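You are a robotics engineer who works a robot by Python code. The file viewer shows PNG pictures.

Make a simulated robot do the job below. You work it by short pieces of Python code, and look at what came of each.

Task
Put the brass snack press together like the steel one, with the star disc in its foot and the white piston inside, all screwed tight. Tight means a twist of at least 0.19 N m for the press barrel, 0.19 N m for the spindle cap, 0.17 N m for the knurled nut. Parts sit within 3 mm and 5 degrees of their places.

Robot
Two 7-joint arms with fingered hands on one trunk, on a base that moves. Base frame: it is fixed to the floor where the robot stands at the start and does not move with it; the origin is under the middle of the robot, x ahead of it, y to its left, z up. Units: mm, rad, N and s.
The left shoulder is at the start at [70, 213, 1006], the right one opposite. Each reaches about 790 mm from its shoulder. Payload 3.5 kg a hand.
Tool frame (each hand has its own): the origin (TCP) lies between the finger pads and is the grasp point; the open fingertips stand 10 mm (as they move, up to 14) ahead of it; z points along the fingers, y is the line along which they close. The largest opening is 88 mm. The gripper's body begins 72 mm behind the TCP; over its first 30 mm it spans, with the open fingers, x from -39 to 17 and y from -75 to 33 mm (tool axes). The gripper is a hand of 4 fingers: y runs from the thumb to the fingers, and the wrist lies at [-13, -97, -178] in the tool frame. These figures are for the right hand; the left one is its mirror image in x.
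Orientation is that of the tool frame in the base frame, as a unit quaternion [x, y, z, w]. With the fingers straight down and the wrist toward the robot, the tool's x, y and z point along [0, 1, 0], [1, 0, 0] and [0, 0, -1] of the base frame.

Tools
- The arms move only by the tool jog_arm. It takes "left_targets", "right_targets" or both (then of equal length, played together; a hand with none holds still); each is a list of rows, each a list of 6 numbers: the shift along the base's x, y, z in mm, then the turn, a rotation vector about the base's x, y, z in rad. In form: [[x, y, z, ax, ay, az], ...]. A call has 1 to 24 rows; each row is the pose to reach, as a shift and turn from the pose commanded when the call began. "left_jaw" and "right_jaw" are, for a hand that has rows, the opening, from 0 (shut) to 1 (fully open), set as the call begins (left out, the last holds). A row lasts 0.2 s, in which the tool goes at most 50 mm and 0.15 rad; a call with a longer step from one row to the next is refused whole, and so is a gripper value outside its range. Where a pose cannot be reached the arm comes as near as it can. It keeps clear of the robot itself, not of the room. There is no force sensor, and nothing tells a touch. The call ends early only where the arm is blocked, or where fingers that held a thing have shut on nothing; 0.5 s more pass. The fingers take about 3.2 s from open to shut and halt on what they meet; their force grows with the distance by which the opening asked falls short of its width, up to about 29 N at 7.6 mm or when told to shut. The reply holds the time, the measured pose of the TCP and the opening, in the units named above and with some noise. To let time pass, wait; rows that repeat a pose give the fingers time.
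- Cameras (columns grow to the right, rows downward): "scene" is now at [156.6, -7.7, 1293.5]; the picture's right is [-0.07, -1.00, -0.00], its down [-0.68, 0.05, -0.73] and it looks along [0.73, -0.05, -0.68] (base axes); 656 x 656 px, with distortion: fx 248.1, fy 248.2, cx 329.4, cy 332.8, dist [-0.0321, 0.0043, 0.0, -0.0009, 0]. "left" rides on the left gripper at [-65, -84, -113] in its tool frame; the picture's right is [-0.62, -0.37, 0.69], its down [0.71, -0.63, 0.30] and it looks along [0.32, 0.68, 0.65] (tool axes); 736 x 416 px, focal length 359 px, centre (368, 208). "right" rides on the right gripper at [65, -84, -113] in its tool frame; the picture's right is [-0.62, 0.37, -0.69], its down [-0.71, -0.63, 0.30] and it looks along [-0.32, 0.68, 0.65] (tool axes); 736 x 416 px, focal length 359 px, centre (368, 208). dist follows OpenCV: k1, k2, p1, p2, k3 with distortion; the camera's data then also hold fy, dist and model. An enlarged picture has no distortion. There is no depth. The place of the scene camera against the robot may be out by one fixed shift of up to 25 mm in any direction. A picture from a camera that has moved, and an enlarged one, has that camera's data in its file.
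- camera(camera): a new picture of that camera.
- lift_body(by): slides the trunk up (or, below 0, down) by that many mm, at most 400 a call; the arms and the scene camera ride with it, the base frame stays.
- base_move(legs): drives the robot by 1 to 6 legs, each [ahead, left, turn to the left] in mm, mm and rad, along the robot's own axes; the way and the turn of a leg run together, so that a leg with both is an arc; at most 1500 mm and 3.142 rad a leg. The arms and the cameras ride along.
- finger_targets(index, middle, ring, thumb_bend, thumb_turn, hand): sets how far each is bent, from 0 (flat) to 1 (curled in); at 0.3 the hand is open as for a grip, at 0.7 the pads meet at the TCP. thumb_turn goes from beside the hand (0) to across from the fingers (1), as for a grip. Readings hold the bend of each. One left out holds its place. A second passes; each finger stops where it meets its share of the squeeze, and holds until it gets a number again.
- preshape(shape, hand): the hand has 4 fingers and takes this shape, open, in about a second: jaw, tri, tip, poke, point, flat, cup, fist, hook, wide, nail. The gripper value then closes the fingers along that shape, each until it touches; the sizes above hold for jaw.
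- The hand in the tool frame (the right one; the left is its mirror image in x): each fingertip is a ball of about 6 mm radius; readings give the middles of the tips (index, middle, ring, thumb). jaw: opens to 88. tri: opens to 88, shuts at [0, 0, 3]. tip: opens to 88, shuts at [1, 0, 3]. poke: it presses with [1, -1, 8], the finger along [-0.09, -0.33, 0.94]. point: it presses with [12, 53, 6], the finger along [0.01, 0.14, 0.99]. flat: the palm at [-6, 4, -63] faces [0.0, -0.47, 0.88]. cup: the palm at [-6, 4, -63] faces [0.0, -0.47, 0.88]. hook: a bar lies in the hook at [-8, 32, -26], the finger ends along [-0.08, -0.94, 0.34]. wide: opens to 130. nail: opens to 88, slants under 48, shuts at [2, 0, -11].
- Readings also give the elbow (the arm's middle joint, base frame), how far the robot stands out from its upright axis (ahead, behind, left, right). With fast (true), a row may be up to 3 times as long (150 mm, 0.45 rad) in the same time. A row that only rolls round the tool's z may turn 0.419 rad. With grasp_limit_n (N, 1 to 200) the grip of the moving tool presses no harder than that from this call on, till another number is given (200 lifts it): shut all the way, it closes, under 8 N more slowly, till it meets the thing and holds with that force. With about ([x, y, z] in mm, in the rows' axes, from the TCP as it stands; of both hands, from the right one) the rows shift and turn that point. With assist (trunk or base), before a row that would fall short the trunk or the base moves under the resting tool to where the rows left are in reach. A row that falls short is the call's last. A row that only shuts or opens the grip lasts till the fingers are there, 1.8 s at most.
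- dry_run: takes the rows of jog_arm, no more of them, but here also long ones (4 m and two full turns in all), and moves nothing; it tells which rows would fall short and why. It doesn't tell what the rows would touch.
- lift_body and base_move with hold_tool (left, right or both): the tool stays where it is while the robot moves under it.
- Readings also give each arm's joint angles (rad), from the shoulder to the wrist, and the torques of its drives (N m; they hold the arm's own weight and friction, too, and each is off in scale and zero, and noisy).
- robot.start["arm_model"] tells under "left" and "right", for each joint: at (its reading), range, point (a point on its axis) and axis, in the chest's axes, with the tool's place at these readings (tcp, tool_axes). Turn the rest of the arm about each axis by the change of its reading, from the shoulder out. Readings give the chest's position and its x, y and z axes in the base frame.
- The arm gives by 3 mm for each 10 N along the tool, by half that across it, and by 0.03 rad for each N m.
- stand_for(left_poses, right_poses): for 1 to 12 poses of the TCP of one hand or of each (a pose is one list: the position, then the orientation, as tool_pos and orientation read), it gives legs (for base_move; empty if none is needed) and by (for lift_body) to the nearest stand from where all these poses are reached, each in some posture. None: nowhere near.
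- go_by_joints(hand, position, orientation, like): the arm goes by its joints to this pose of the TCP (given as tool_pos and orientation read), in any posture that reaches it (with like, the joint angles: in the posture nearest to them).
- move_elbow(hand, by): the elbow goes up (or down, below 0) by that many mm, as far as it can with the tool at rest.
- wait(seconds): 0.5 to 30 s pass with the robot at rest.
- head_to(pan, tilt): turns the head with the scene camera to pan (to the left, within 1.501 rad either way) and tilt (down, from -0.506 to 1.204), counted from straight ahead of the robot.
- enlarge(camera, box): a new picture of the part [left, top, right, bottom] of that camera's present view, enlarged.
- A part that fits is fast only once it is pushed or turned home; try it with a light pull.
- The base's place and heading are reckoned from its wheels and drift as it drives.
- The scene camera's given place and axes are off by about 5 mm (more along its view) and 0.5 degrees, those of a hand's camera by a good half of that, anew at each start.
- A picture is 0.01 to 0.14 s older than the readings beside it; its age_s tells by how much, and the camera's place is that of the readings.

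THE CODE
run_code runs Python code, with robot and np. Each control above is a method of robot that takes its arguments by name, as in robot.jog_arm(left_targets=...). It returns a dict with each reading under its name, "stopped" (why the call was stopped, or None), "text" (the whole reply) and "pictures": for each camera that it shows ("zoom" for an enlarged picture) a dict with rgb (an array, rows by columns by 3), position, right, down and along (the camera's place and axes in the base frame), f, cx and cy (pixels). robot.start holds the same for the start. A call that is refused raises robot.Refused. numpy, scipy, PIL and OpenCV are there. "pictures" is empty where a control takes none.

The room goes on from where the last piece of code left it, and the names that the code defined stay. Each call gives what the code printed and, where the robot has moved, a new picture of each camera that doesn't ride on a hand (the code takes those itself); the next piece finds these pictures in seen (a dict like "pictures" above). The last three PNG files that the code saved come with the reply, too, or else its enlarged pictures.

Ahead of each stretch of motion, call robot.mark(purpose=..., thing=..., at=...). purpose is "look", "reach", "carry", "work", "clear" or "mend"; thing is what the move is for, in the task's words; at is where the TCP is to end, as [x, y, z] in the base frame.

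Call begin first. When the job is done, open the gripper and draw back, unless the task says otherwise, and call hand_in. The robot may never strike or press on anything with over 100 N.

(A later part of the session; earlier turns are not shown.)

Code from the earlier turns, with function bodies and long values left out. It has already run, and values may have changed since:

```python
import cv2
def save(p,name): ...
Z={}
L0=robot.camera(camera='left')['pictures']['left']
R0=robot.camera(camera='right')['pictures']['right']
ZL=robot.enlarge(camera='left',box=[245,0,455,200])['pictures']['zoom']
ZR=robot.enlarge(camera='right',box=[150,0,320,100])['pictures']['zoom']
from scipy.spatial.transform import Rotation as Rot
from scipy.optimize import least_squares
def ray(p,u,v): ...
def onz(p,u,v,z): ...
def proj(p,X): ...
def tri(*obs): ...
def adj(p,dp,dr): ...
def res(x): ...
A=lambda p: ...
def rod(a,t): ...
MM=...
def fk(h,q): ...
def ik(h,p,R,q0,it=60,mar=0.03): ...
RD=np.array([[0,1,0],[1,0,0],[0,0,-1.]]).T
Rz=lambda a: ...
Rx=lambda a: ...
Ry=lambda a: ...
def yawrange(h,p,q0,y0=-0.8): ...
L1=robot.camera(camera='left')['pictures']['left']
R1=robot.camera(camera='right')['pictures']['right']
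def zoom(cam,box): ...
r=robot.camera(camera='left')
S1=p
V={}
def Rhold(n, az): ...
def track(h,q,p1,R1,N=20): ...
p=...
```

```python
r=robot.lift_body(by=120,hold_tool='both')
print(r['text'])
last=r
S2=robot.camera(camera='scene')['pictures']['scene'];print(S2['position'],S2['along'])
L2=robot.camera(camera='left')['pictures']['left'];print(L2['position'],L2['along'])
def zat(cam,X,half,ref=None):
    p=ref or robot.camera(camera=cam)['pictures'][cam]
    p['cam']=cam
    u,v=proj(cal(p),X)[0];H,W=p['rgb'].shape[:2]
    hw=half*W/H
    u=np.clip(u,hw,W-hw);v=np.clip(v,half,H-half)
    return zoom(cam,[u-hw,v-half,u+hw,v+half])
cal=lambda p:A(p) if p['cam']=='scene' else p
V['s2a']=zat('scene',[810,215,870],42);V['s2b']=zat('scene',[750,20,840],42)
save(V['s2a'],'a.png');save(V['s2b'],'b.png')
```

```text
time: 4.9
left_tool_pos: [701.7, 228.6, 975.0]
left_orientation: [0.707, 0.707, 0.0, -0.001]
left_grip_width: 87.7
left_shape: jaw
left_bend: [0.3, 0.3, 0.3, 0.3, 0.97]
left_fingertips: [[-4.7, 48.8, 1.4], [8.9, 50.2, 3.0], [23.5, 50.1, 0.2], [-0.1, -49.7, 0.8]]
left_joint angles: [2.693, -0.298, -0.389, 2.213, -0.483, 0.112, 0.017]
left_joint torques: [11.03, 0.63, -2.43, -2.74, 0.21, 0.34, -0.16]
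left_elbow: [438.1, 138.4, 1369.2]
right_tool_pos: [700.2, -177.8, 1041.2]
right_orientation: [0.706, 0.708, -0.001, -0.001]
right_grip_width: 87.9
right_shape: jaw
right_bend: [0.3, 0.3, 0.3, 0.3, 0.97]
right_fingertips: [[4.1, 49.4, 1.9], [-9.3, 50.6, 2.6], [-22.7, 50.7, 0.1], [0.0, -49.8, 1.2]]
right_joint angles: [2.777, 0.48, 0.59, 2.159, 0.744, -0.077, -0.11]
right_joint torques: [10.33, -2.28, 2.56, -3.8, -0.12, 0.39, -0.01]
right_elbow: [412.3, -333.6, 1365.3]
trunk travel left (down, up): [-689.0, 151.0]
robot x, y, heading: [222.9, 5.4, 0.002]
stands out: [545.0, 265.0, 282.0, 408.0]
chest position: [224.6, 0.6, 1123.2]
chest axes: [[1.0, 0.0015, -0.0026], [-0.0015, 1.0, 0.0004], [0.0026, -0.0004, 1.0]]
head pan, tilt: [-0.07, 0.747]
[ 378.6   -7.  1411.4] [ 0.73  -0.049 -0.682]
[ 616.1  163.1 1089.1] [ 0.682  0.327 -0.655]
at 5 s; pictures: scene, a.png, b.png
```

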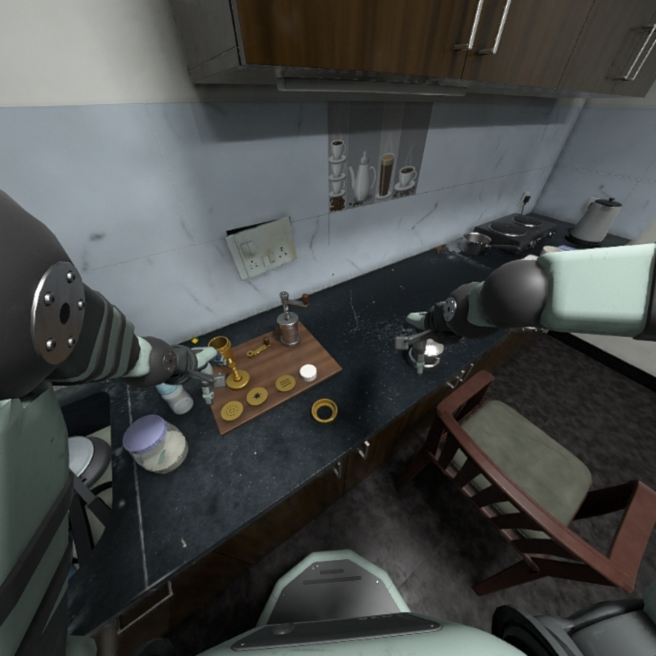

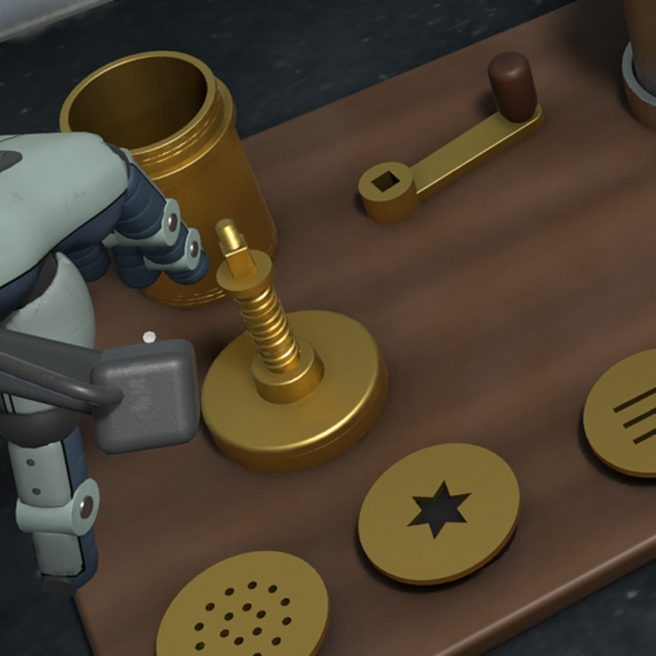

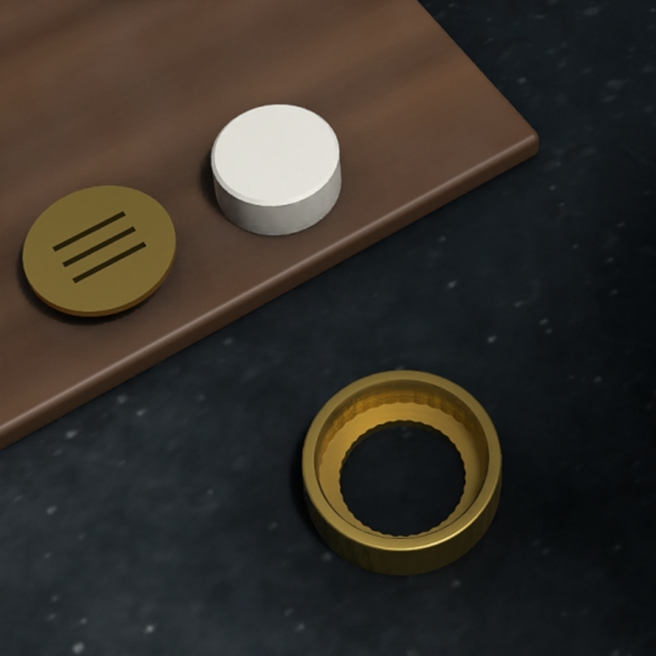

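```python
for k in Z: Z[k]['cam']='scene';Z[k]['st0']=True;V['s0'+k]=Z[k]
ZL['cam']='left';ZR['cam']='right';ZL['st0']=ZR['st0']=True;V['l0']=ZL;V['r0']=ZR
L1['cam']='left';V['L1']=L1
PT={'star':[('s0d',413,259),('l0',459,171),('s1a',486.5,522),('l1a',554.5,196),('s2a',439.5,510)],
'dots':[('s0d',170,361),('l0',421,290),('L1',501,300.5),('s2a',244,622)],
'lines':[('s0c',111,243),('l0',517,35),('s1b',141.5,282.5),('l1b',488.5,246),('s2b',99.5,247)],
'nut':[('s0a',113,379.5),('l0',236,305),('s1a',65,303),('l1a',79,313.5)],
'crank':[('s0a',559,292),('l0',324,135),('s1a',442,213),('l1a',230,40),('l1b',58,347.5),('s2a',385.5,181)],
'tip':[('s0a',366,208),('l0',240,140),('s1a',255,212),('l1a',142,129),('s2a',225,225)],
'barrel':[('s0a',254,129),('l0',188,175),('s2a',138,102)],
'cL':[('s0d',68,546),('l0',464,386),('L1',545,391)],
'cR':[('s0all',616,386),('r0',624,220),('s1b',605,184),('r1a',368,263),('s2b',537,136)],
'piston':[('s0c',332,147),('s1b',329,189),('r1a',155,62),('s2b',276,152)],
'ring':[('s0c',487,440),('r0',213,182),('s1b',462,490),('s2b',402,459)]}
CAL={c:np.zeros(6) for c in('scene','left','right')};ODO=np.zeros(3)
def calx(p,c,odo=None,ex=None):
    q=dict(p);B=np.array([p['right'],p['down'],p['along']]).T
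    pos=p['position']+B@c[:3];B=B@cv2.Rodrigues(np.array(c[3:6],float))[0]
    if ex is not None:
        pos=pos+ex[:3];B=cv2.Rodrigues(np.array(ex[3:],float))[0]@B
    if p.get('st0') and odo is not None:
        R=Rz(odo[2]);pos=R@pos+[odo[0],odo[1],0];B=R@B
    q['position']=pos;q['right'],q['down'],q['along']=B.T;return q
cal=lambda p:calx(p,CAL[p['cam']],ODO)
cams=['scene','left','right']
def BA0():
    names=list(PT)
    def res(x):
        c=dict(zip(cams,x[:18].reshape(3,6)));odo=x[18:21];X=dict(zip(names,x[21:].reshape(-1,3)));r=[]
        P={k:calx(V[k],c[V[k]['cam']],odo) for k in V}
        for n in names:
            for k,u,v in PT[n]: r+=list((proj(P[k],X[n])[0]-[u,v])/(2.5 if n in('cL','cR','ring','barrel','tip') else 1))
        r+=list(c['scene'][:3]/14)+list(c['scene'][3:]/.007)
        for h in cams[1:]:r+=list(c[h][:3]/2.5)+list(c[h][3:]/.004)
        r+=list(odo/[4,4,.005])
        r+=[(X['star'][2]-X['dots'][2])*5,(X['star'][2]-X['lines'][2])*5,(X['cL'][2]-X['cR'][2])*2]
        return np.array(r)
    x0=np.r_[np.zeros(21),np.ravel([onz(V[PT[n][0][0]],*PT[n][0][1:],860) for n in names])]
    s=least_squares(res,x0);sd=np.sqrt(np.diag(np.linalg.inv(s.jac.T@s.jac)))
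    print(s.cost,len(s.fun));print(s.x[:18].reshape(3,6),s.x[18:21]);print(sd[:21])
    for n,X,e in zip(names,s.x[21:].reshape(-1,3),sd[21:].reshape(-1,3)):print(n,X,e)
    return dict(zip(cams,s.x[:18].reshape(3,6))),s.x[18:21],dict(zip(names,s.x[21:].reshape(-1,3)))
CAL,ODO,X=BA0()
```

```text
14.357719505238176 120
[[-9.423  4.76  -1.273 -0.003 -0.008  0.005]
 [ 1.689  0.876  1.13  -0.001  0.007 -0.001]
 [ 1.922 -0.825 -1.024  0.003  0.003  0.001]] [0.313 0.959 0.001]
[2.366 2.279 2.193 0.002 0.003 0.002 1.933 1.949 2.085 0.003 0.003 0.003 2.049 1.957 1.998 0.003 0.003 0.004 1.15  1.443 0.002]
star [747.857 173.64  845.253] [2.067 2.061 2.304]
dots [709.323 230.946 845.223] [2.071 2.133 2.311]
lines [784.177 101.427 845.213] [2.09  2.023 2.299]
nut [859.269 343.312 847.997] [2.828 2.566 2.603]
crank [899.682 216.634 847.485] [2.441 2.188 2.381]
tip [806.029 234.754 930.826] [2.787 2.239 2.574]
barrel [879.794 286.05  917.278] [3.474 2.501 2.786]
cL [654.957 248.647 830.543] [2.331 2.329 2.701]
cR [833.765 -59.465 830.469] [2.588 2.062 2.717]
piston [815.313  38.67  853.387] [2.119 2.022 2.289]
ring [698.255  -1.086 838.09 ] [2.428 2.019 2.885]
at 5 s; pictures: none, as the robot has not moved
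```

```python
from scipy.ndimage import map_coordinates,gaussian_filter
def circ(c,r,a=None):
    a=np.linspace(0,2*np.pi,120) if a is None else np.asarray(a)
    return np.array(c,float)+r*np.c_[np.cos(a),np.sin(a),0*a]
def fitpts(p,pts,z,r=None):
    P=np.array([onz(cal(p),u,v,z) for u,v in pts])[:,:2]
    s=least_squares(lambda x:np.linalg.norm(P-x[:2],axis=1)-(r or x[2]),np.r_[P.mean(0),20]);return s.x,np.abs(s.fun).max().round(2)
def rz_of(p,pts,cxy,r=None,z0=840):
    q=cal(p)
    s=least_squares(lambda x:np.array([np.linalg.norm(onz(q,u,v,x[1])[:2]-cxy)-(r or x[0]) for u,v in pts]),[r or 25,z0]);return s.x,np.abs(s.fun).max().round(2)
def over(p,circles=(),pts=(),name='a.png',sc=1.5,lines=(),gamma=1):
    q=cal(p);im=cv2.resize(p['rgb'],None,fx=sc,fy=sc,interpolation=cv2.INTER_CUBIC)
    if gamma!=1: im=(255*(im/255.)**gamma).astype(np.uint8)
    T=lambda uv:tuple(int(round(((w+.5)*sc-.5)*16)) for w in uv)
    for c in circles:
        for uv in proj(q,circ(c[:3],c[3],np.linspace(0,2*np.pi,49))):cv2.circle(im,T(uv),14,(0,255,255),-1,cv2.LINE_AA,4)
    for P in pts:cv2.circle(im,T(proj(q,P)[0]),40,(255,0,0),-1,cv2.LINE_AA,4)
    for a,b in lines:cv2.line(im,T(proj(q,a)[0]),T(proj(q,b)[0]),(255,0,255),1,cv2.LINE_AA,4)
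    if name:save(im,name)
    return im
print('star',fitpts(V['l1a'],[(466,215),(573,109),(656,185),(545,287),(500,138),(630,248)],X['star'][2]))
print('ring out',fitpts(V['s2b'],[(303,465),(402,370),(502,455),(402,549)],838))
print('ring in',fitpts(V['s2b'],[(315,465),(402,381),(489,455),(402,538)],838))
print('ring bot',rz_of(V['s0c'],[(490,565),(420,548),(570,541)],X['ring'][:2],33.3))
print('ring ledge',rz_of(V['s0c'],[(490,425),(440,438),(540,436),(412,480),(566,470)],X['ring'][:2]))
print('piston',fitpts(V['s2b'],[(212,158),(277,104),(340,152),(275,206)],852.5))
print('piston bot',rz_of(V['s0c'],[(335,247),(280,236),(395,230)],X['piston'][:2],23))
print('barrel top out',rz_of(V['s0a'],[(160,143),(260,86),(350,113),(250,173)],X['barrel'][:2],z0=917))
print('barrel top in',rz_of(V['s0a'],[(168,141),(260,91),(341,115),(250,167)],X['barrel'][:2],z0=917))
print('collar top',rz_of(V['s0a'],[(158,175),(372,143),(265,209),(200,207)],X['barrel'][:2],z0=905))
print('collar bot',rz_of(V['s0a'],[(161,192),(375,160),(268,224)],X['barrel'][:2],z0=905))
print('barrel bot',rz_of(V['s0a'],[(238,396),(310,423),(360,415),(265,417)],X['barrel'][:2]))
print('cap bot',rz_of(V['s0a'],[(341,530),(440,569),(565,492),(520,545),(380,562)],X['tip'][:2]))
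print('cap top',rz_of(V['s0a'],[(333,490),(440,534),(556,455),(480,409),(370,527)],X['tip'][:2]))
print('boss top',rz_of(V['s0a'],[(396,448),(436,462),(474,437)],X['tip'][:2]))
print('boss bot',rz_of(V['s0a'],[(404,475),(445,488),(485,462)],X['tip'][:2]))
print('sp collar top',rz_of(V['s0a'],[(356,290),(390,305),(423,281)],X['tip'][:2],z0=900))
print('sp collar bot',rz_of(V['s0a'],[(359,303),(392,316),(426,293)],X['tip'][:2],z0=900))
print('nut top',rz_of(V['s0a'],[(69,386),(115,355),(156,372),(113,405)],X['nut'][:2]))
print('nut bot',rz_of(V['s0a'],[(78,417),(165,400),(122,429)],X['nut'][:2]))
print('hub top',rz_of(V['s0a'],[(525,295),(560,274),(593,290),(560,311)],X['crank'][:2]))
print('hub bot',rz_of(V['s0a'],[(532,332),(567,347),(600,328)],X['crank'][:2]))
print('disc bot',rz_of(V['s0d'],[(400,330),(340,317),(480,303)],X['star'][:2],27.5))
```

```text
star (array([747.994, 173.8  ,  26.672]), np.float64(0.27))
ring out (array([699.578,  -1.273,  32.227]), np.float64(0.23))
ring in (array([699.315,  -1.092,  28.219]), np.float64(0.16))
ring bot (array([ 33.3  , 825.253]), np.float64(0.96))
ring ledge (array([ 20.37 , 826.549]), np.float64(0.12))
piston (array([815.272,  38.554,  23.293]), np.float64(0.04))
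piston bot (array([ 23.  , 834.57]), np.float64(0.11))
barrel top out (array([ 26.628, 917.107]), np.float64(0.84))
barrel top in (array([ 23.721, 917.193]), np.float64(0.81))
collar top (array([ 29.82 , 907.348]), np.float64(0.9))
collar bot (array([ 30.121, 902.564]), np.float64(0.2))
barrel bot (array([ 28.589, 834.495]), np.float64(0.2))
cap bot (array([ 31.974, 834.666]), np.float64(0.48))
cap top (array([ 31.276, 846.075]), np.float64(0.42))
boss top (array([ 55.319, 819.248]), np.float64(7.96))
boss bot (array([ 59.277, 806.837]), np.float64(7.97))
sp collar top (array([ 44.055, 881.072]), np.float64(7.93))
sp collar bot (array([  8.943, 902.988]), np.float64(0.28))
nut top (array([ 13.384, 847.647]), np.float64(1.0))
nut bot (array([ 12.65, 838.25]), np.float64(0.53))
hub top (array([ 10.878, 847.102]), np.float64(0.41))
hub bot (array([ 10.846, 834.045]), np.float64(0.7))
disc bot (array([ 27.5  , 843.405]), np.float64(0.68))
at 5 s; pictures: none, as the robot has not moved
```

```python
LOG={'left':[],'right':[]};TC={}
def camB(p):return Rot.from_matrix(np.array([p['right'],p['down'],p['along']]).T).as_matrix()
def logpair(h,r,p):
    R=Rot.from_quat(r[h+'_orientation']).as_matrix()
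    LOG[h].append((R.T@(p['position']-np.array(r[h+'_tool_pos'])),R.T@camB(p)))
for h,r_,p in(('left',robot.start,L0),('right',robot.start,R0),('left',last,L2),('right',last,robot.camera(camera='right')['pictures']['right'])):logpair(h,r_,p)
for h,sg in(('left',-1),('right',1)):
    TC[h]=(np.array([65.*sg,-84.2,-113.4]),Rot.from_matrix([l[1] for l in LOG[h]]).mean().as_matrix());print([l[0] for l in LOG[h]],TC[h][1])
def toolof(p):
    h=p['cam'];R=camB(p)@TC[h][1].T;return p['position']-R@TC[h][0],R
def pic(h):
    p=robot.camera(camera=h)['pictures'][h];p['cam']=h;return p
def pose(h):return toolof(pic(h))
CMD={h:pose(h) for h in('left','right')}
def yawof(R):return np.arctan2(R[1,1],R[0,1])
def rvec(R):return Rot.from_matrix(R).as_rotvec()
def path(h,wps,step=35,rstep=0.12,N=None,blend=True):
    # wps: list of (pos,R); returns N poses, eased, corners rounded
    W=[CMD[h]]+[(np.array(p,float),R) for p,R in wps]
    d=[max(np.linalg.norm(W[i+1][0]-W[i][0])/step,np.linalg.norm(rvec(W[i+1][1]@W[i][1].T))/rstep,1e-6) for i in range(len(W)-1)]
    cs=np.r_[0,np.cumsum(d)]
    if N is None:return int(max(1,np.ceil(cs[-1]*1.15)))
    out=[]
    for t in np.arange(1,N+1)/N:
        s_=(t-0.2*np.sin(2*np.pi*t)/(2*np.pi))*cs[-1];i=min(np.searchsorted(cs,s_,side='right')-1,len(d)-1);f=min((s_-cs[i])/d[i],1)
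        out.append((W[i][0]+f*(W[i+1][0]-W[i][0]),Rot.from_rotvec(f*rvec(W[i+1][1]@W[i][1].T)).as_matrix()@W[i][1]))
    return out
def rows(h,poses):return [[float(v) for v in np.r_[p-CMD[h][0],rvec(R@CMD[h][1].T)]] for p,R in poses]
def report(r,hs):
    global last;last=r
    if r['stopped']:print('STOPPED',r['stopped'])
    ex=[l for l in r['text'].split('\n') if not l.startswith(('left_','right_','time','trunk','robot x','stands','chest','head pan'))]
    if ex:print(ex)
    for h in hs:
        p=pic(h);logpair(h,r,p);t,R=toolof(p)
        print(h,'t',r['time'],'pos',t.round(1),'err',(t-CMD[h][0]).round(1),rvec(R@CMD[h][1].T).round(3),'yaw',round(yawof(R),3),'w',r[h+'_grip_width'])
        print('   tips',r[h+'_fingertips'],'bend',r[h+'_bend']);print('   q',r[h+'_joint angles'],'tq',r[h+'_joint torques'])
def play(P,quiet=False,**kw):
    n=len(next(iter(P.values())))
    for i in range(0,n,24):
        a={h+'_targets':rows(h,P[h][i:i+24]) for h in P}
        r=robot.jog_arm(**a,**(kw if i==0 else {}))
        for h in P:CMD[h]=P[h][i:i+24][-1]
        if r['stopped']:
            print(r['text'])
            for h in P:CMD[h]=pose(h)
            break
    if not quiet or r['stopped']:report(r,list(P))
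    if r['stopped']:raise RuntimeError(r['stopped'])
    return r
def move(left=None,right=None,step=35,rstep=0.12,dry=False,hold=0,N=None,**kw):
    W={h:w for h,w in(('left',left),('right',right)) if w is not None}
    N=N or max(path(h,w,step,rstep) for h,w in W.items())
    P={h:path(h,w,step,rstep,N) for h,w in W.items()}
    for h in P:P[h]+= [P[h][-1]]*hold
    if dry:
        print(N,robot.dry_run(**{h+'_targets':rows(h,P[h][::-1][::(N+hold-1)//24+1][::-1]) for h in P})['text']);return
    return play(P,**kw)
Y=lambda a:Rz(a)@RD
RH=Rhold([.83,.17,-.53],0.85)
print(RH, RH@[65,-84,-113],RH@[-.32,.68,.65],RH@[-13,-97,-178])
fw=np.array([-np.sin(.85),np.cos(.85),0])
for back,up in((110,50),(130,30),(100,80)):
    pr=np.array([699,-1,844.])-back*fw+[0,0,up]
    fake=dict(position=pr+RH@TC['right'][0],f=358.6,cx=368,cy=208);fake['right'],fake['down'],fake['along']=(RH@TC['right'][1]).T
    print(pr,proj(fake,[[699,-1,838],X['star'],X['piston']]).ravel())
pr=np.array([699,-1,844.])-120*fw+[0,0,45]
move(left=[([748,174,905],Y(-.3))],right=[(pr,RH)],dry=True)
```

```text
[array([ -66.238,  -83.462, -114.476]), array([ -65.339,  -85.761, -114.071])] [[-0.62   0.714  0.326]
 [-0.368 -0.631  0.683]
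 [ 0.693  0.303  0.654]]
[array([  64.2,  -82.6, -112.8]), array([  65.435,  -83.23 , -111.165])] [[-0.62  -0.714 -0.324]
 [ 0.368 -0.63   0.683]
 [-0.692  0.304  0.654]]
[[-0.499  0.65  -0.573]
 [ 0.247  0.74   0.625]
 [ 0.831  0.17  -0.53 ]] [ -22.339 -116.73    99.625] [ 0.23   0.831 -0.495] [  45.355 -186.285   67.104]
[781.641 -73.598 894.   ] [201.331 308.146 260.652 175.107 358.799 213.63 ]
[796.666 -86.798 874.   ] [166.74  276.978 240.672 155.873 332.286 187.6  ]
[774.128 -66.998 924.   ] [227.374 344.997 274.645 201.208 373.885 247.448]
13 every row is in reach
left fingertips at the last pose, as now bent (base frame): [[793.0, 155.0, 904.0], [798.0, 168.0, 903.0], [802.0, 182.0, 906.0], [700.0, 189.0, 905.0]]
right fingertips at the last pose, as now bent (base frame): [[815.0, -41.0, 902.0], [822.0, -43.0, 890.0], [831.0, -49.0, 880.0], [754.0, -116.0, 882.0]]
at 5 s; pictures: scene
```

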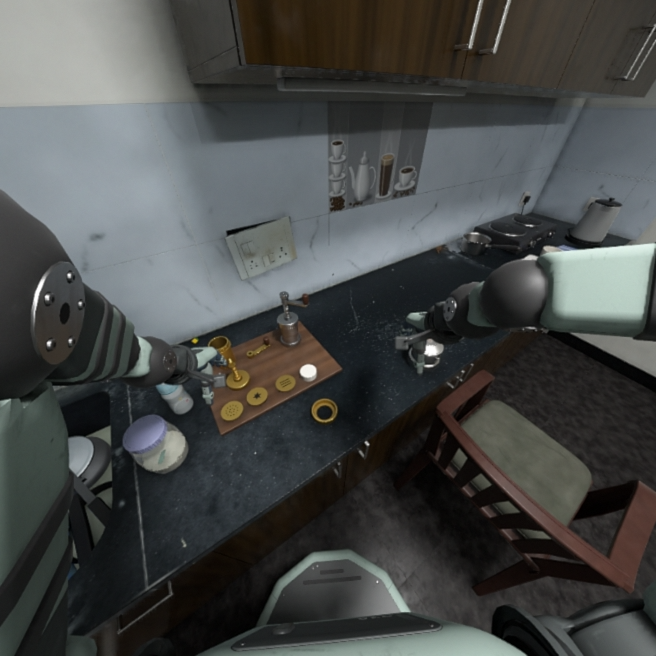

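```python
R0['cam']=R1['cam']='right';S1['cam']='scene'
pot=tri((cal(R0),437,160),(cal(R1),392,272),(cal(S1),440,314));print('pot top',pot)
pr=np.array([699,-1,844.])-100*fw+[0,0,55]
w=pr+RH@[-13,-97,-178];print(w,np.linalg.norm(w-pot[0]))
assert np.linalg.norm(w-pot[0])>110
robot.mark(purpose='reach',thing='star disc',at=[748,174,850])
r=robot.preshape(shape='tri',hand='left');report(r,['left'])
r=move(left=[([742,180,945],Y(-.2)),([748,174,885],Y(-.3))],right=[(pr,RH)],left_jaw=0.78)
V['L3']=pic('left');V['R3']=pic('right');save(V['L3'],'a.png');save(V['R3'],'b.png')
```

```text
pot top (array([ 844.433, -302.238,  899.818]), [2.3, 2.9, 4.2])
[ 819.483 -253.283  966.104] 86.09809564258954
Traceback (most recent call last):
  File "code17", line 6, in <module>
    assert np.linalg.norm(w-pot[0])>110
           ^^^^^^^^^^^^^^^^^^^^^^^^^^^^
AssertionError
at 5 s; pictures: none, as the robot has not moved
```

```python
RW=Rhold([.83,.17,-.53],0.45);pr=np.array([757,-105,895.])
w=pr+RW@[-13,-97,-178];print(w,np.linalg.norm(w-pot[0]))
assert np.linalg.norm(w-pot[0])>120
robot.mark(purpose='reach',thing='star disc',at=[748,174,850])
r=robot.preshape(shape='tri',hand='left');report(r,['left'])
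r=move(left=[([742,180,945],Y(-.2)),([748,174,885],Y(-.3))],right=[(pr,RW)],left_jaw=0.78)
V['L3']=pic('left');V['R3']=pic('right');save(V['L3'],'a.png');save(V['R3'],'b.png')
```

```text
[ 726.232 -294.242  962.104] 133.84683013938908
left t 5.8 pos [700.3 228.3 976.1] err [0.1 0.  0.4] [ 0. -0. -0.] yaw 0.001 w 86.3
   tips [[-6.8, 48.9, 2.5], [6.2, 50.2, 3.0], [20.9, -6.0, -44.4], [-0.1, -49.7, 0.8]] bend [0.31, 0.3, 0.93, 0.3, 0.97]
   q [2.695, -0.298, -0.389, 2.213, -0.483, 0.11, 0.017] tq [10.88, 0.76, -2.49, -2.74, 0.3, 0.4, -0.16]
["left joints allow a turn about the tool's z of: [1.92, -0.349]", "right joints allow a turn about the tool's z of: [2.793, -0.873]"]
left t 9.1 pos [748.6 174.2 885.9] err [0.6 0.2 0.9] [ 0.003  0.004 -0.   ] yaw -0.3 w 69.1
   tips [[-7.2, 39.4, 3.5], [7.0, 40.2, 3.0], [21.4, -5.5, -46.8], [0.0, -41.3, 3.1]] bend [0.39, 0.39, 0.95, 0.38, 0.99]
   q [2.372, -0.154, -0.208, 1.976, -0.417, 0.225, -0.22] tq [13.89, 1.14, -1.54, -2.05, 0.04, 0.4, -0.18]
right t 9.1 pos [ 757.2 -103.1  895.3] err [0.2 1.9 0.3] [-0.     0.    -0.005] yaw 0.445 w 87.9
   tips [[4.1, 49.4, 1.9], [-9.3, 50.6, 2.6], [-22.7, 50.7, 0.1], [0.0, -49.8, 1.2]] bend [0.3, 0.3, 0.3, 0.3, 0.97]
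   q [1.688, 0.798, 0.745, 1.506, -0.431, -0.524, -0.546] tq [14.98, -0.51, 4.39, 0.28, -1.26, 0.04, -0.04]
at 9 s; pictures: scene, a.png, b.png
```

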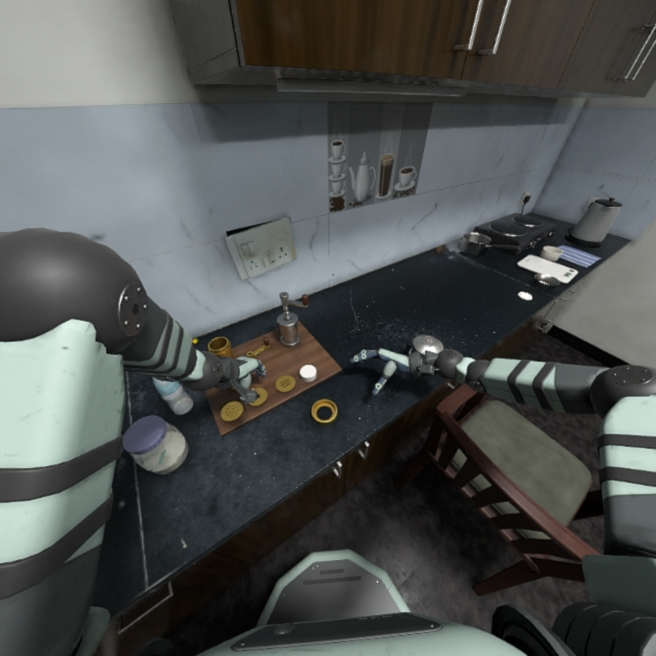

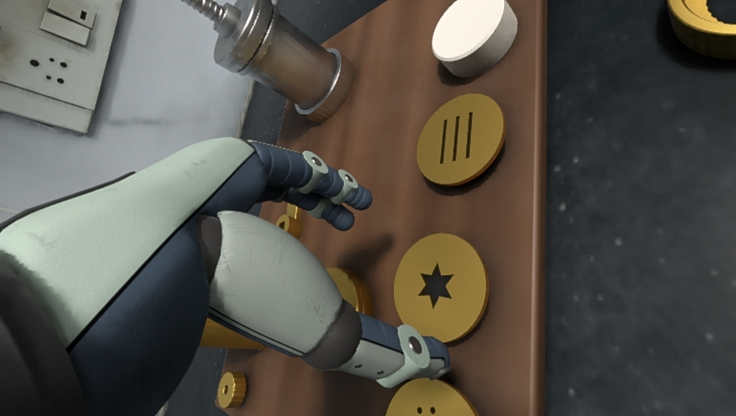

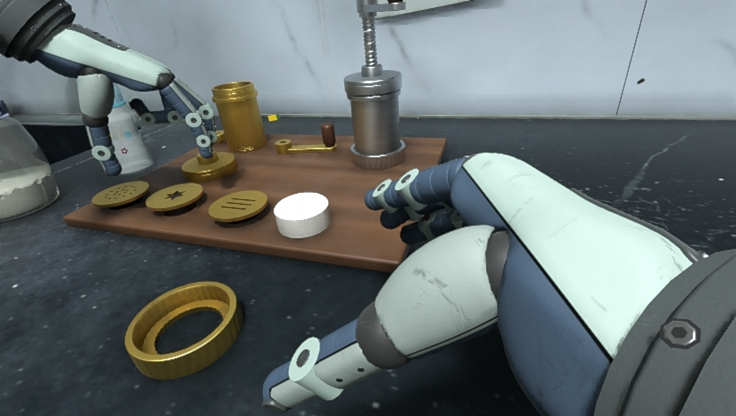

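```python
V['r3a']=zoom('right',[70,110,290,234]);V['r3b']=zoom('right',[85,272,285,385]);V['r3c']=zoom('right',[190,75,350,165])
for k,n in zip(['r3a','r3b','r3c'],'abc'):save(V[k],n+'.png')
V['r3d']=zoom('right',[200,170,350,255]);V['r3e']=zoom('right',[220,0,540,180])
V['l3a']=zoom('left',[310,218,560,359]);V['l3b']=zoom('left',[290,0,640,198]);V['l3n']=zoom('left',[185,360,285,416])
V['s3a']=zoom('scene',[195,320,295,420]);V['s3b']=zoom('scene',[285,355,360,430])
```

```text
at 9 s; pictures: a.png, b.png, c.png
```

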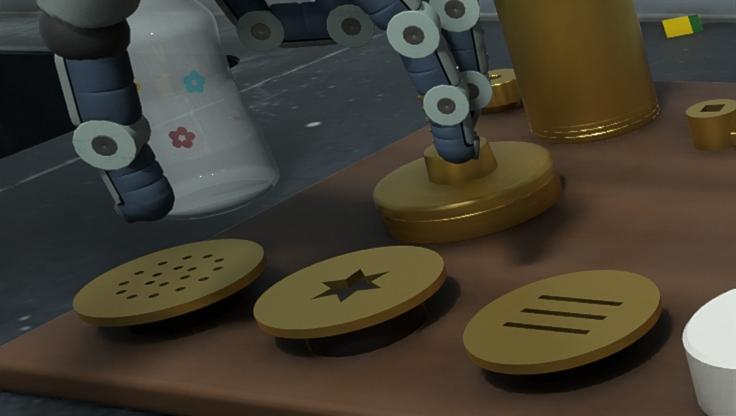

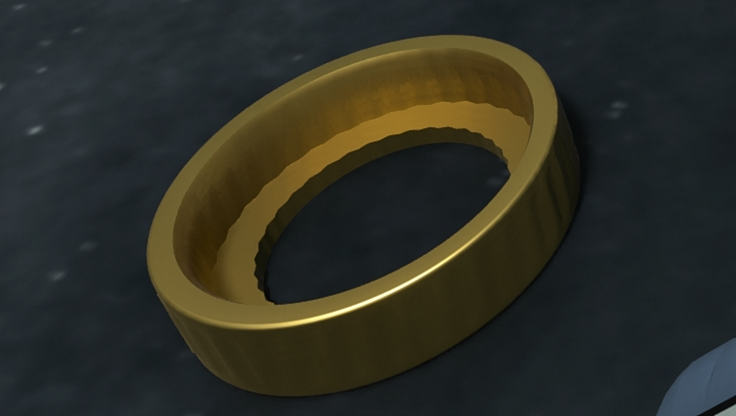

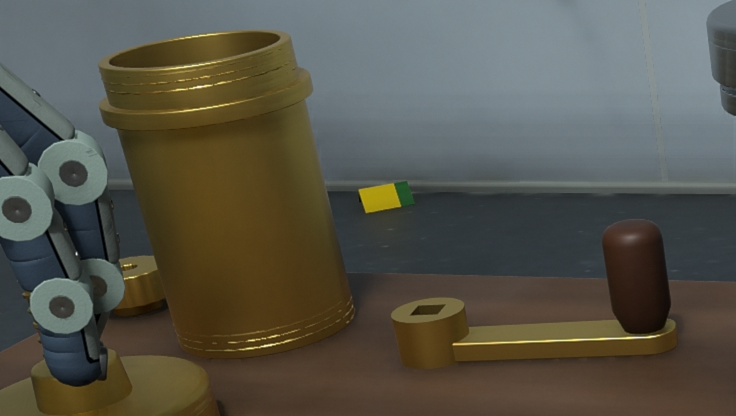

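```python
save(np.vstack([V['l3a']['rgb'],V['l3b']['rgb']]),'a.png');save(np.vstack([V['l3n']['rgb'],V['r3d']['rgb']]),'b.png');save(V['s3a'],'c.png')
```

```text
at 9 s; pictures: a.png, b.png, c.png
```

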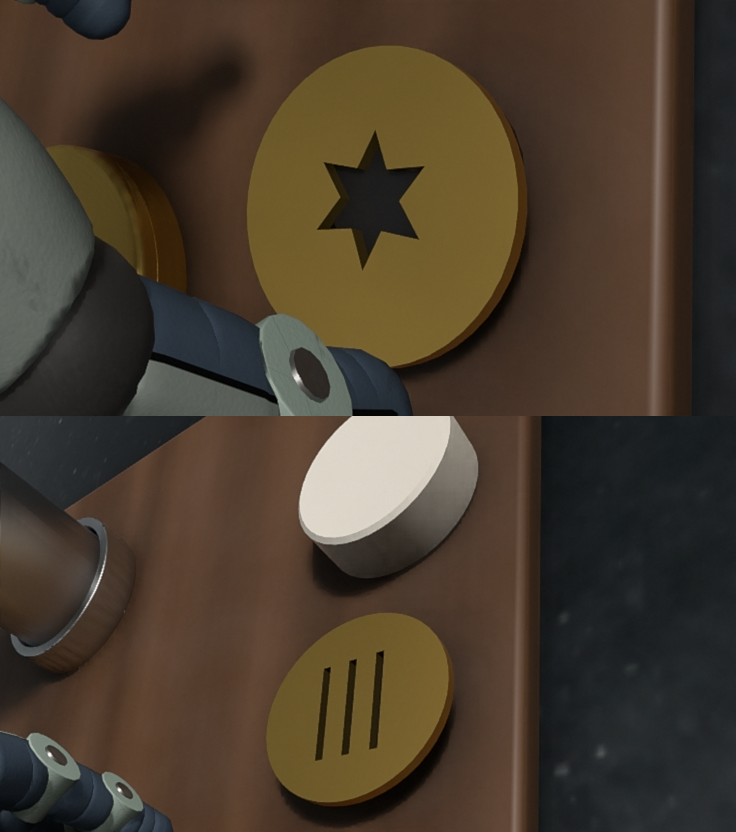

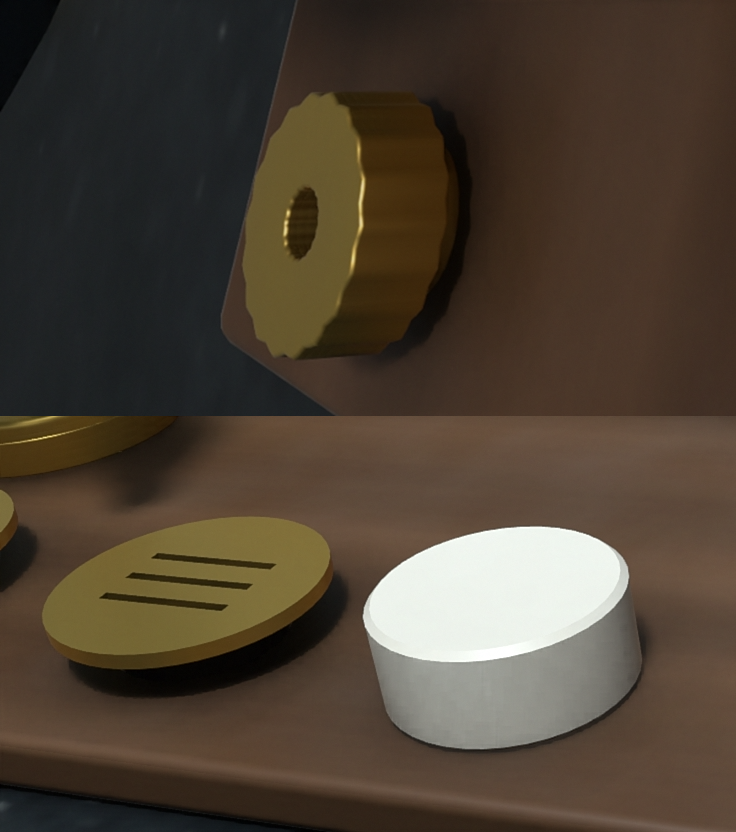

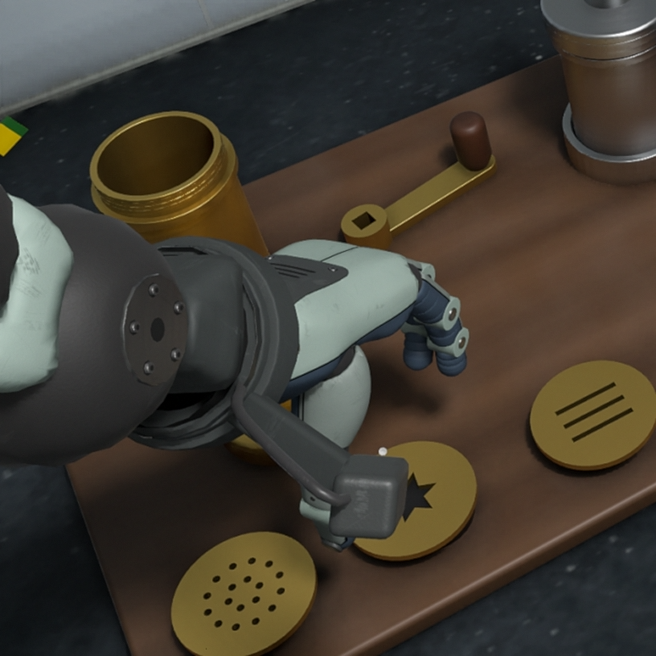

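```python
PT['star']+=[('r3a',350,284.5),('l3a',369.5,199.5)]
PT['dots']+=[('r3a',171,276),('s3a',244,594)]
PT['lines']+=[('r3a',563.5,313.5),('r3d',190,165),('l3b',349.5,289.5),('s3a',594,411.5)]
PT['nut']+=[('l3n',301,222.5),('r3c',126,267)]
PT['crank']+=[('r3c',428.5,310),('s3a',364,219.5)]
PT['knob']=[('r3c',632,226),('s3a',467,122),('s1a',572,97),('l1b',59,187),('s2a',509,64)]
for k in('cL','cR','ring','barrel','piston'):PT.pop(k,None)
CE={('ring','in'):{'r3b':[(173,243),(250,304),(534,105),(450,48),(400,268),(480,212),(200,181),(300,89)],'s2b':[(315,465),(402,381),(489,455),(402,538)],'s1b':[(369,497),(462,415),(556,485),(462,567)],'r0':[(101,125),(150,80),(331,240),(275,283)]},
('ring','out'):{'r3b':[(147,255),(455,35),(557,105),(250,104),(330,61),(175,180)],'s2b':[(303,465),(402,370),(502,455)],'s1b':[(356,497),(462,404),(569,485)],'r0':[(83,125),(148,67),(345,243),(270,120)]},
('ring','bot'):{'r3b':[(285,397),(400,375),(500,316),(560,243),(225,383)],'s0c':[(490,565),(420,548),(570,541)],'r0':[(250,333),(150,300),(80,225)]},
('ring','ledge'):{'r3b':[(450,126),(507,165),(255,270),(330,165)],'s2b':[(340,482),(403,420),(467,478)]},
('piston','top'):{'r3d':[(364,198),(450,245),(629,158),(580,217)],'s2b':[(212,160),(340,154),(275,206)],'l3b':[(299,103),(330,129),(400,96),(450,20)]},
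('piston','face'):{'r3d':[(369,190),(450,236),(622,152),(530,111),(430,133)],'l3b':[(330,122),(400,84),(442,10),(345,22)],'s2b':[(277,104),(275,201)]},
('piston','bot'):{'r3d':[(470,332),(580,310),(641,245),(395,305)],'l3b':[(370,162),(440,130),(478,52)]},
('barrel','out'):{'s0a':[(160,143),(260,86),(350,113),(250,173)],'s3a':[(91,170),(170,112),(221,145),(145,202)],'r3c':[(99,64),(200,31),(289,37),(200,67)]},
('barrel','in'):{'s0a':[(168,141),(260,91),(341,115),(250,167)],'s3a':[(98,168),(168,117),(214,146),(146,197)],'r3c':[(108,62),(280,38),(200,63)]},
('barrel','ctop'):{'s0a':[(158,175),(372,143),(265,209),(200,207)],'r3c':[(99,106),(310,74),(200,111),(140,116)]},
('barrel','cbot'):{'s0a':[(161,192),(375,160),(268,224)],'r3c':[(104,121),(313,90),(200,126),(140,131)]},
('barrel','bot'):{'s0a':[(238,396),(310,423),(360,415),(265,417)],'r3c':[(181,347),(230,359),(300,350),(355,320)],'l1a':[(155,258),(200,228)]},
('star','top'):{'l3a':[(247,220),(388,45),(518,195),(290,91),(470,327)],'l1a':[(466,215),(573,109),(656,185),(545,287)],'r3a':[(254,312),(444,259),(390,245),(300,330)]},
('star','bot'):{'l3a':[(527,205),(490,320),(500,110)],'r3a':[(300,339),(400,315)]},
('tip','capbot'):{'s0a':[(341,530),(440,569),(565,492),(520,545),(380,562)],'l1a':[(408,215),(320,311),(380,282)],'r3a':[(430,243),(520,225),(562,192)]},
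('tip','capline'):{'s0a':[(440,548),(520,527),(556,497)],'l1a':[(395,210),(372,270)],'r3a':[(430,222),(520,203)]},
('nut','top'):{'l3n':[(243,245),(322,93),(364,195),(290,358)],'s0a':[(69,386),(115,355),(156,372),(113,405)]},
('nut','bot'):{'l3n':[(450,190),(415,95),(380,353)],'s0a':[(78,417),(165,400),(122,429)]},
('crank','top'):{'r3c':[(391,316),(465,303),(430,297),(428,323)],'s0a':[(525,295),(560,274),(593,290),(560,311)]},
('crank','bot'):{'r3c':[(402,362),(430,368),(455,364)],'s0a':[(532,332),(567,347),(600,328)]}}
def onzs(q,uv,z):
    uv=np.array(uv,float);d=q['along']+((uv[:,:1]-q['cx'])*q['right']+(uv[:,1:]-q['cy'])*q['down'])/q['f']
    return q['position']+d*((z-q['position'][2])/d[:,2:])
def cres(q,uv,c,r):
    uv=np.array(uv,float);P=onzs(q,uv,c[2])-c;a=np.arctan2(P[:,1],P[:,0])
    for it in range(3):
        u0=proj(q,circ(c,r,a));t=(proj(q,circ(c,r,a+1e-3))-u0)/1e-3
        if it<2:a=a+np.clip(((uv-u0)*t).sum(1)/(t*t).sum(1),-.1,.1)*.7
    t/=np.linalg.norm(t,axis=1)[:,None];e=uv-u0
    return e[:,0]*t[:,1]-e[:,1]*t[:,0]
X['knob']=tri(*[(cal(V[k]),u,v) for k,u,v in PT['knob']])[0]
CI={('ring','in'):(839,28),('ring','out'):(838,32),('ring','bot'):(823,32),('ring','ledge'):(826,20),('piston','top'):(852,23),('piston','face'):(853,22),('piston','bot'):(835,23),('barrel','out'):(917,27),('barrel','in'):(917,24),('barrel','ctop'):(907,30),('barrel','cbot'):(903,30),('barrel','bot'):(834,27),('star','top'):(845,26.5),('star','bot'):(842,26.5),('tip','capbot'):(834,32),('tip','capline'):(843,32),('nut','top'):(848,13),('nut','bot'):(838,13),('crank','top'):(847,11),('crank','bot'):(834,11)}
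def BA():
    global CAL,ODO
    names=list(X);cn=list(CI);used=sorted({k for n in PT for k,_,_ in PT[n]}|{k for c in CE for k in CE[c]})
    def res(x,show=False):
        c=dict(zip(cams,x[:18].reshape(3,6)));odo=x[18:21];m=21+3*len(names);XX=dict(zip(names,x[21:m].reshape(-1,3)));C=dict(zip(cn,x[m:].reshape(-1,2)));r=[]
        P={k:calx(V[k],c[V[k]['cam']],odo) for k in used}
        for n in PT:
            for k,u,v in PT[n]:
                e=(proj(P[k],XX[n])[0]-[u,v])/(3 if n in('knob','tip') else 1)/max(1,V[k]['f']/1500);r+=list(e)
                if show and abs(e).max()>1.5:print(n,k,e)
        for n in CE:
            for k,uv in CE[n].items():
                e=cres(P[k],uv,np.r_[XX[n[0]][:2],C[n][0]],C[n][1])/1.5/max(1,V[k]['f']/1500);r+=list(e)
                if show and abs(e).max()>1.5:print(n,k,e)
        r+=list(c['scene'][:3]/14)+list(c['scene'][3:]/.007)
        for h in cams[1:]:r+=list(c[h][:3]/2)+list(c[h][3:]/.004)
        r+=list(odo/[4,4,.005])
        r+=[(XX['star'][2]-XX['dots'][2])*5,(XX['star'][2]-XX['lines'][2])*5]
        for n,k in(('ring','in'),('piston','face'),('barrel','in'),('star','top'),('nut','top'),('crank','top')):r.append((XX[n][2]-C[n,k][0])*5)
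        for a,b in((('ring','out'),('ring','bot')),(('star','top'),('star','bot')),(('piston','top'),('piston','bot')),(('nut','top'),('nut','bot')),(('crank','top'),('crank','bot')),(('tip','capbot'),('tip','capline'))):r.append((C[a][1]-C[b][1])*4)
        for n in names:
            if n not in PT:r.append((XX[n][2]-X[n][2])*.01)
        return np.array(r)
    x0=np.r_[np.ravel([CAL[c] for c in cams]),ODO,np.ravel([X[n] for n in names]),np.ravel([CI[c] for c in cn])]
    s=least_squares(res,x0,loss='soft_l1',x_scale='jac',max_nfev=30);sd=np.sqrt(np.diag(np.linalg.pinv(s.jac.T@s.jac)));res(s.x,True)
    print(s.cost,len(s.fun));print(s.x[:18].reshape(3,6),s.x[18:21]);print(sd[:21]);m=21+3*len(names)
    for n,XX,e in zip(names,s.x[21:m].reshape(-1,3),sd[21:m].reshape(-1,3)):print(n,XX.round(1),e.round(1));X[n]=XX
    for n,c in zip(cn,s.x[m:].reshape(-1,2)):print(n,c.round(2));CI[n]=c
    CAL=dict(zip(cams,s.x[:18].reshape(3,6)));ODO=s.x[18:21]
BA()
```

```text
code21:65: RuntimeWarning: invalid value encountered in sqrt
  s=least_squares(res,x0,loss='soft_l1',x_scale='jac',max_nfev=30);sd=np.sqrt(np.diag(np.linalg.pinv(s.jac.T@s.jac)));res(s.x,True)
dots s2a [-0.405  1.741]
nut l1a [ 1.764 -1.12 ]
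('ring', 'in') r3b [-0.647  0.378 -0.828 -0.115  0.525  0.135  3.433  0.482]
('ring', 'out') r0 [-0.032  0.433 -0.197  3.379]
('piston', 'face') l3b [0.    2.357 0.92  7.101]
('piston', 'bot') l3b [ 0.046 -1.698 -0.193]
('barrel', 'out') r3c [-0.142 -2.651  0.539 -0.47 ]
('barrel', 'ctop') s0a [-0.133 -0.567  1.121  1.695]
('barrel', 'bot') s0a [-2.316  0.513  0.489 -0.147]
('star', 'bot') l3a [ 0.662 -1.714  0.941]
('tip', 'capline') s0a [-0.166 -1.824 -2.283]
59.949524772087145 327
[[-10.121   4.635  -0.312  -0.004  -0.009   0.001]
 [  1.508   1.564   0.699  -0.005   0.008  -0.002]
 [  1.085  -0.53   -5.458   0.003   0.004   0.001]] [ 0.089  1.209 -0.001]
[1.644 1.661 1.409 0.002 0.002 0.002 1.139 1.002 0.704 0.002 0.002 0.001 1.445 1.289 0.888 0.002 0.003 0.002 1.023 1.461 0.002]
star [747.  174.7 844.4] [1.1 0.8 1. ]
dots [708.1 231.8 844.4] [1.1 1.  1. ]
lines [783.6 102.5 844.4] [1.1 0.7 1. ]
nut [858.9 345.3 845.9] [1.6 1.2 1. ]
crank [899.1 218.3 846. ] [1.4 0.9 1. ]
tip [805.7 236.5 929.3] [1.3 0.9 1.2]
barrel [878.  287.  916.4] [1.4 1.  0.9]
cL [ 923.  -258.5  830.5] [ nan  nan 100.]
cR [503.1 -85.2 830.5] [ nan  nan 100.]
piston [815.3  40.3 852.3] [1.1 0.7 1. ]
ring [698.9  -0.4 838.1] [1.1 0.8 1.2]
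knob [940.6 170.7 867.4] [1.9 1.1 1.3]
('ring', 'in') [838.12  28.27]
('ring', 'out') [837.8   32.24]
('ring', 'bot') [821.65  32.27]
('ring', 'ledge') [825.42  20.73]
('piston', 'top') [851.14  23.21]
('piston', 'face') [852.29  21.91]
('piston', 'bot') [833.65  23.1 ]
('barrel', 'out') [916.25  26.69]
('barrel', 'in') [916.44  23.95]
('barrel', 'ctop') [905.32  29.84]
('barrel', 'cbot') [901.13  29.78]
('barrel', 'bot') [832.2   27.07]
('star', 'top') [844.45  26.88]
('star', 'bot') [841.26  26.81]
('tip', 'capbot') [832.49  31.65]
('tip', 'capline') [839.9   31.62]
('nut', 'top') [845.82  12.6 ]
('nut', 'bot') [836.    12.62]
('crank', 'top') [845.9   10.73]
('crank', 'bot') [832.17  10.73]
at 9 s; pictures: none, as the robot has not moved
```

```python
X.pop('cL');X.pop('cR')
r=move(left=[([747.2,174.4,846.6],Y(-.3))],step=15)
def tipsW(h,r=None):
    t,R=pose(h);return t+np.array((r or last)[h+'_fingertips'])@R.T
print(tipsW('left'))
a=zoom('right',[90,150,250,240]);b=zoom('left',[280,170,580,416])
over(a,[[*X['star'],26.8]],tipsW('left'),'a.png');over(b,[[*X['star'],26.8]],tipsW('left'),'b.png')
```

```text
["left joints allow a turn about the tool's z of: [3.665, -0.524]"]
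left t 10.0 pos [747.1 174.4 847.5] err [-0.1  0.   0.9] [0.001 0.004 0.001] yaw -0.299 w 69.1
   tips [[-7.2, 39.4, 3.5], [7.0, 40.2, 3.0], [21.4, -5.5, -46.8], [0.0, -41.3, 3.1]] bend [0.39, 0.39, 0.95, 0.38, 0.99]
   q [2.257, -0.141, -0.199, 1.943, -0.403, 0.305, -0.236] tq [13.67, 0.82, -1.38, -1.71, 0.09, 0.48, -0.22]
[[782.625 155.914 843.819]
 [787.578 169.247 844.31 ]
 [748.376 196.428 894.313]
 [707.636 186.583 844.584]]
at 10 s; pictures: scene, a.png, b.png
```

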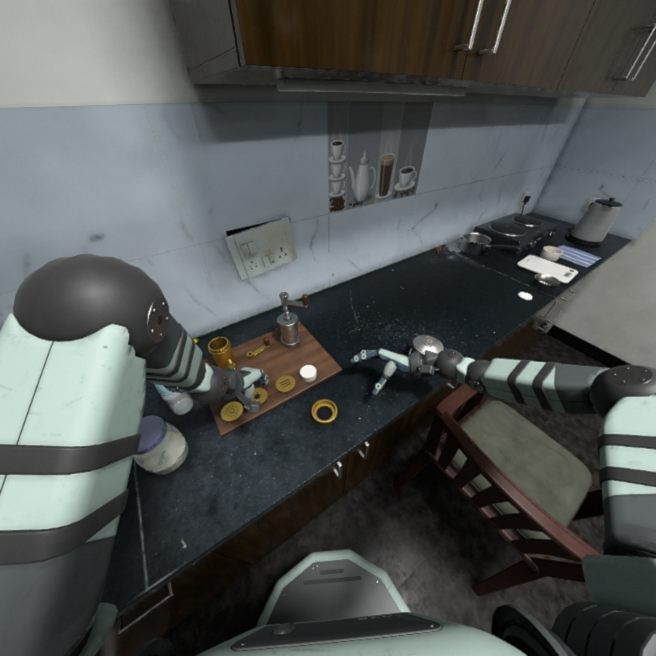

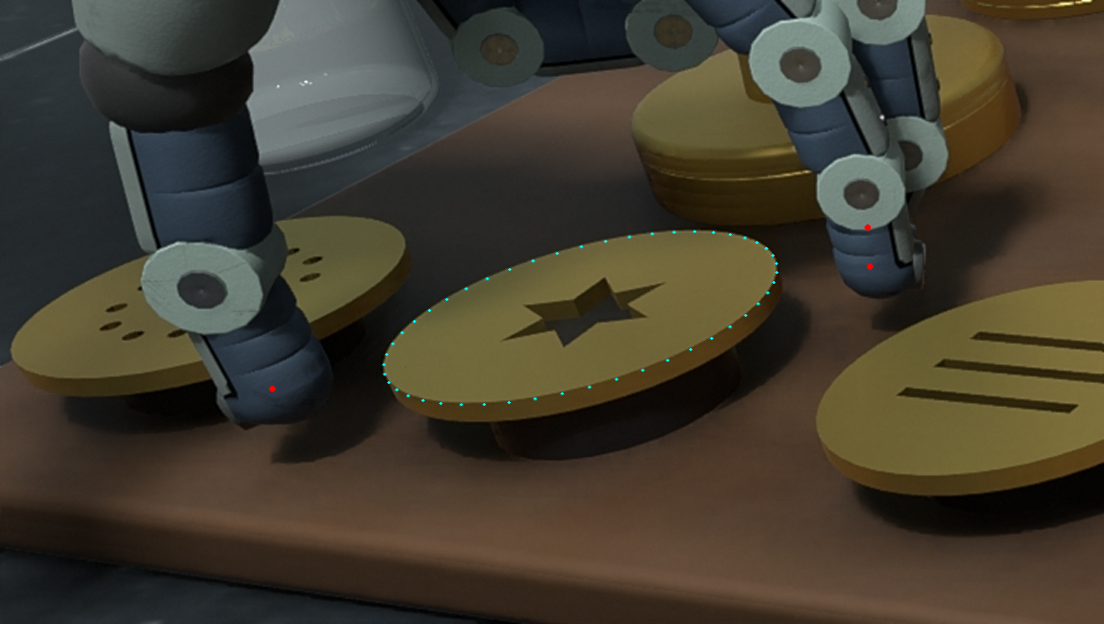

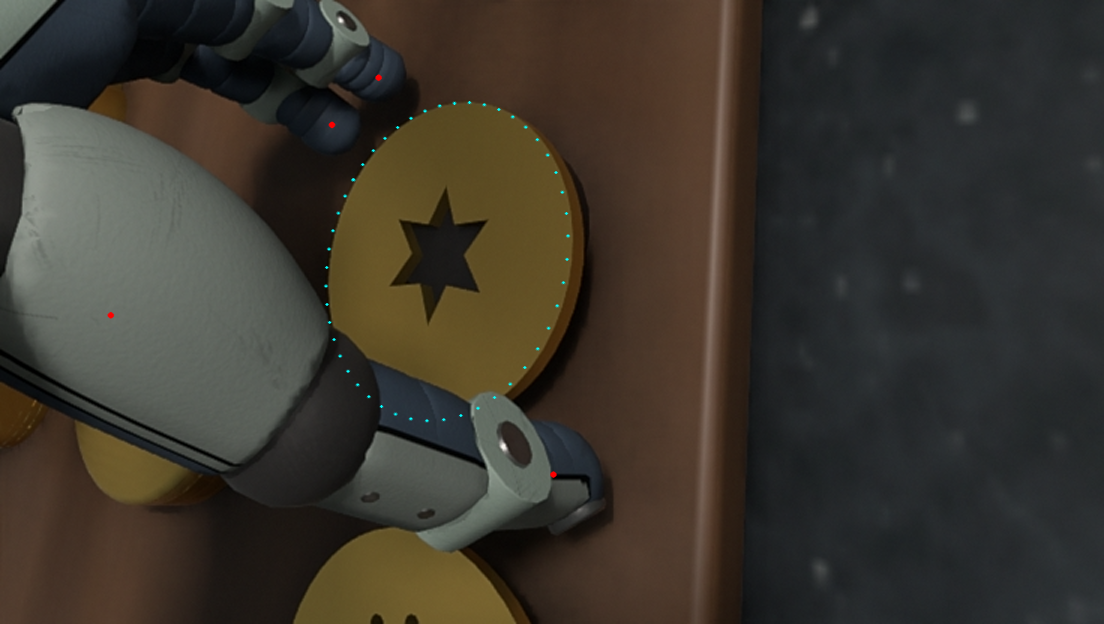

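```python
def nudge(h,d=(0,0,0),rot=(0,0,0),**kw):
    return move(**{h:[(CMD[h][0]+np.array(d,float),Rot.from_rotvec(rot).as_matrix()@CMD[h][1])]},**kw)
V['l4']=b;PT['star'].append(('l4',(438.5+.5)/1.5-.5,(254+.5)/1.5-.5))
r=nudge('left',left_jaw=0,grasp_limit_n=10)
print(tipsW('left'))
a=zoom('right',[90,150,250,240]);b=zoom('left',[280,170,580,416])
over(a,[[*X['star'],26.8]],tipsW('left'),'a.png');over(b,[[*X['star'],26.8]],tipsW('left'),'b.png')
```

```text
["left joints allow a turn about the tool's z of: [3.665, -0.524]"]
left t 11.9 pos [747.1 174.6 849.6] err [-0.1  0.2  3. ] [0.004 0.005 0.003] yaw -0.297 w 33.6
   tips [[-6.6, 20.2, 3.0], [8.5, 17.9, 0.9], [21.4, -5.9, -50.5], [0.4, -20.0, 1.3]] bend [0.57, 0.6, 0.98, 0.55, 1.0]
   q [2.258, -0.141, -0.199, 1.943, -0.403, 0.304, -0.236] tq [14.0, 0.3, -0.83, -1.84, -0.11, 0.54, -0.15]
[[764.491 162.376 846.455]
 [766.725 177.48  848.596]
 [748.026 196.604 900.166]
 [728.113 180.835 848.418]]
at 12 s; pictures: scene, a.png, b.png
```

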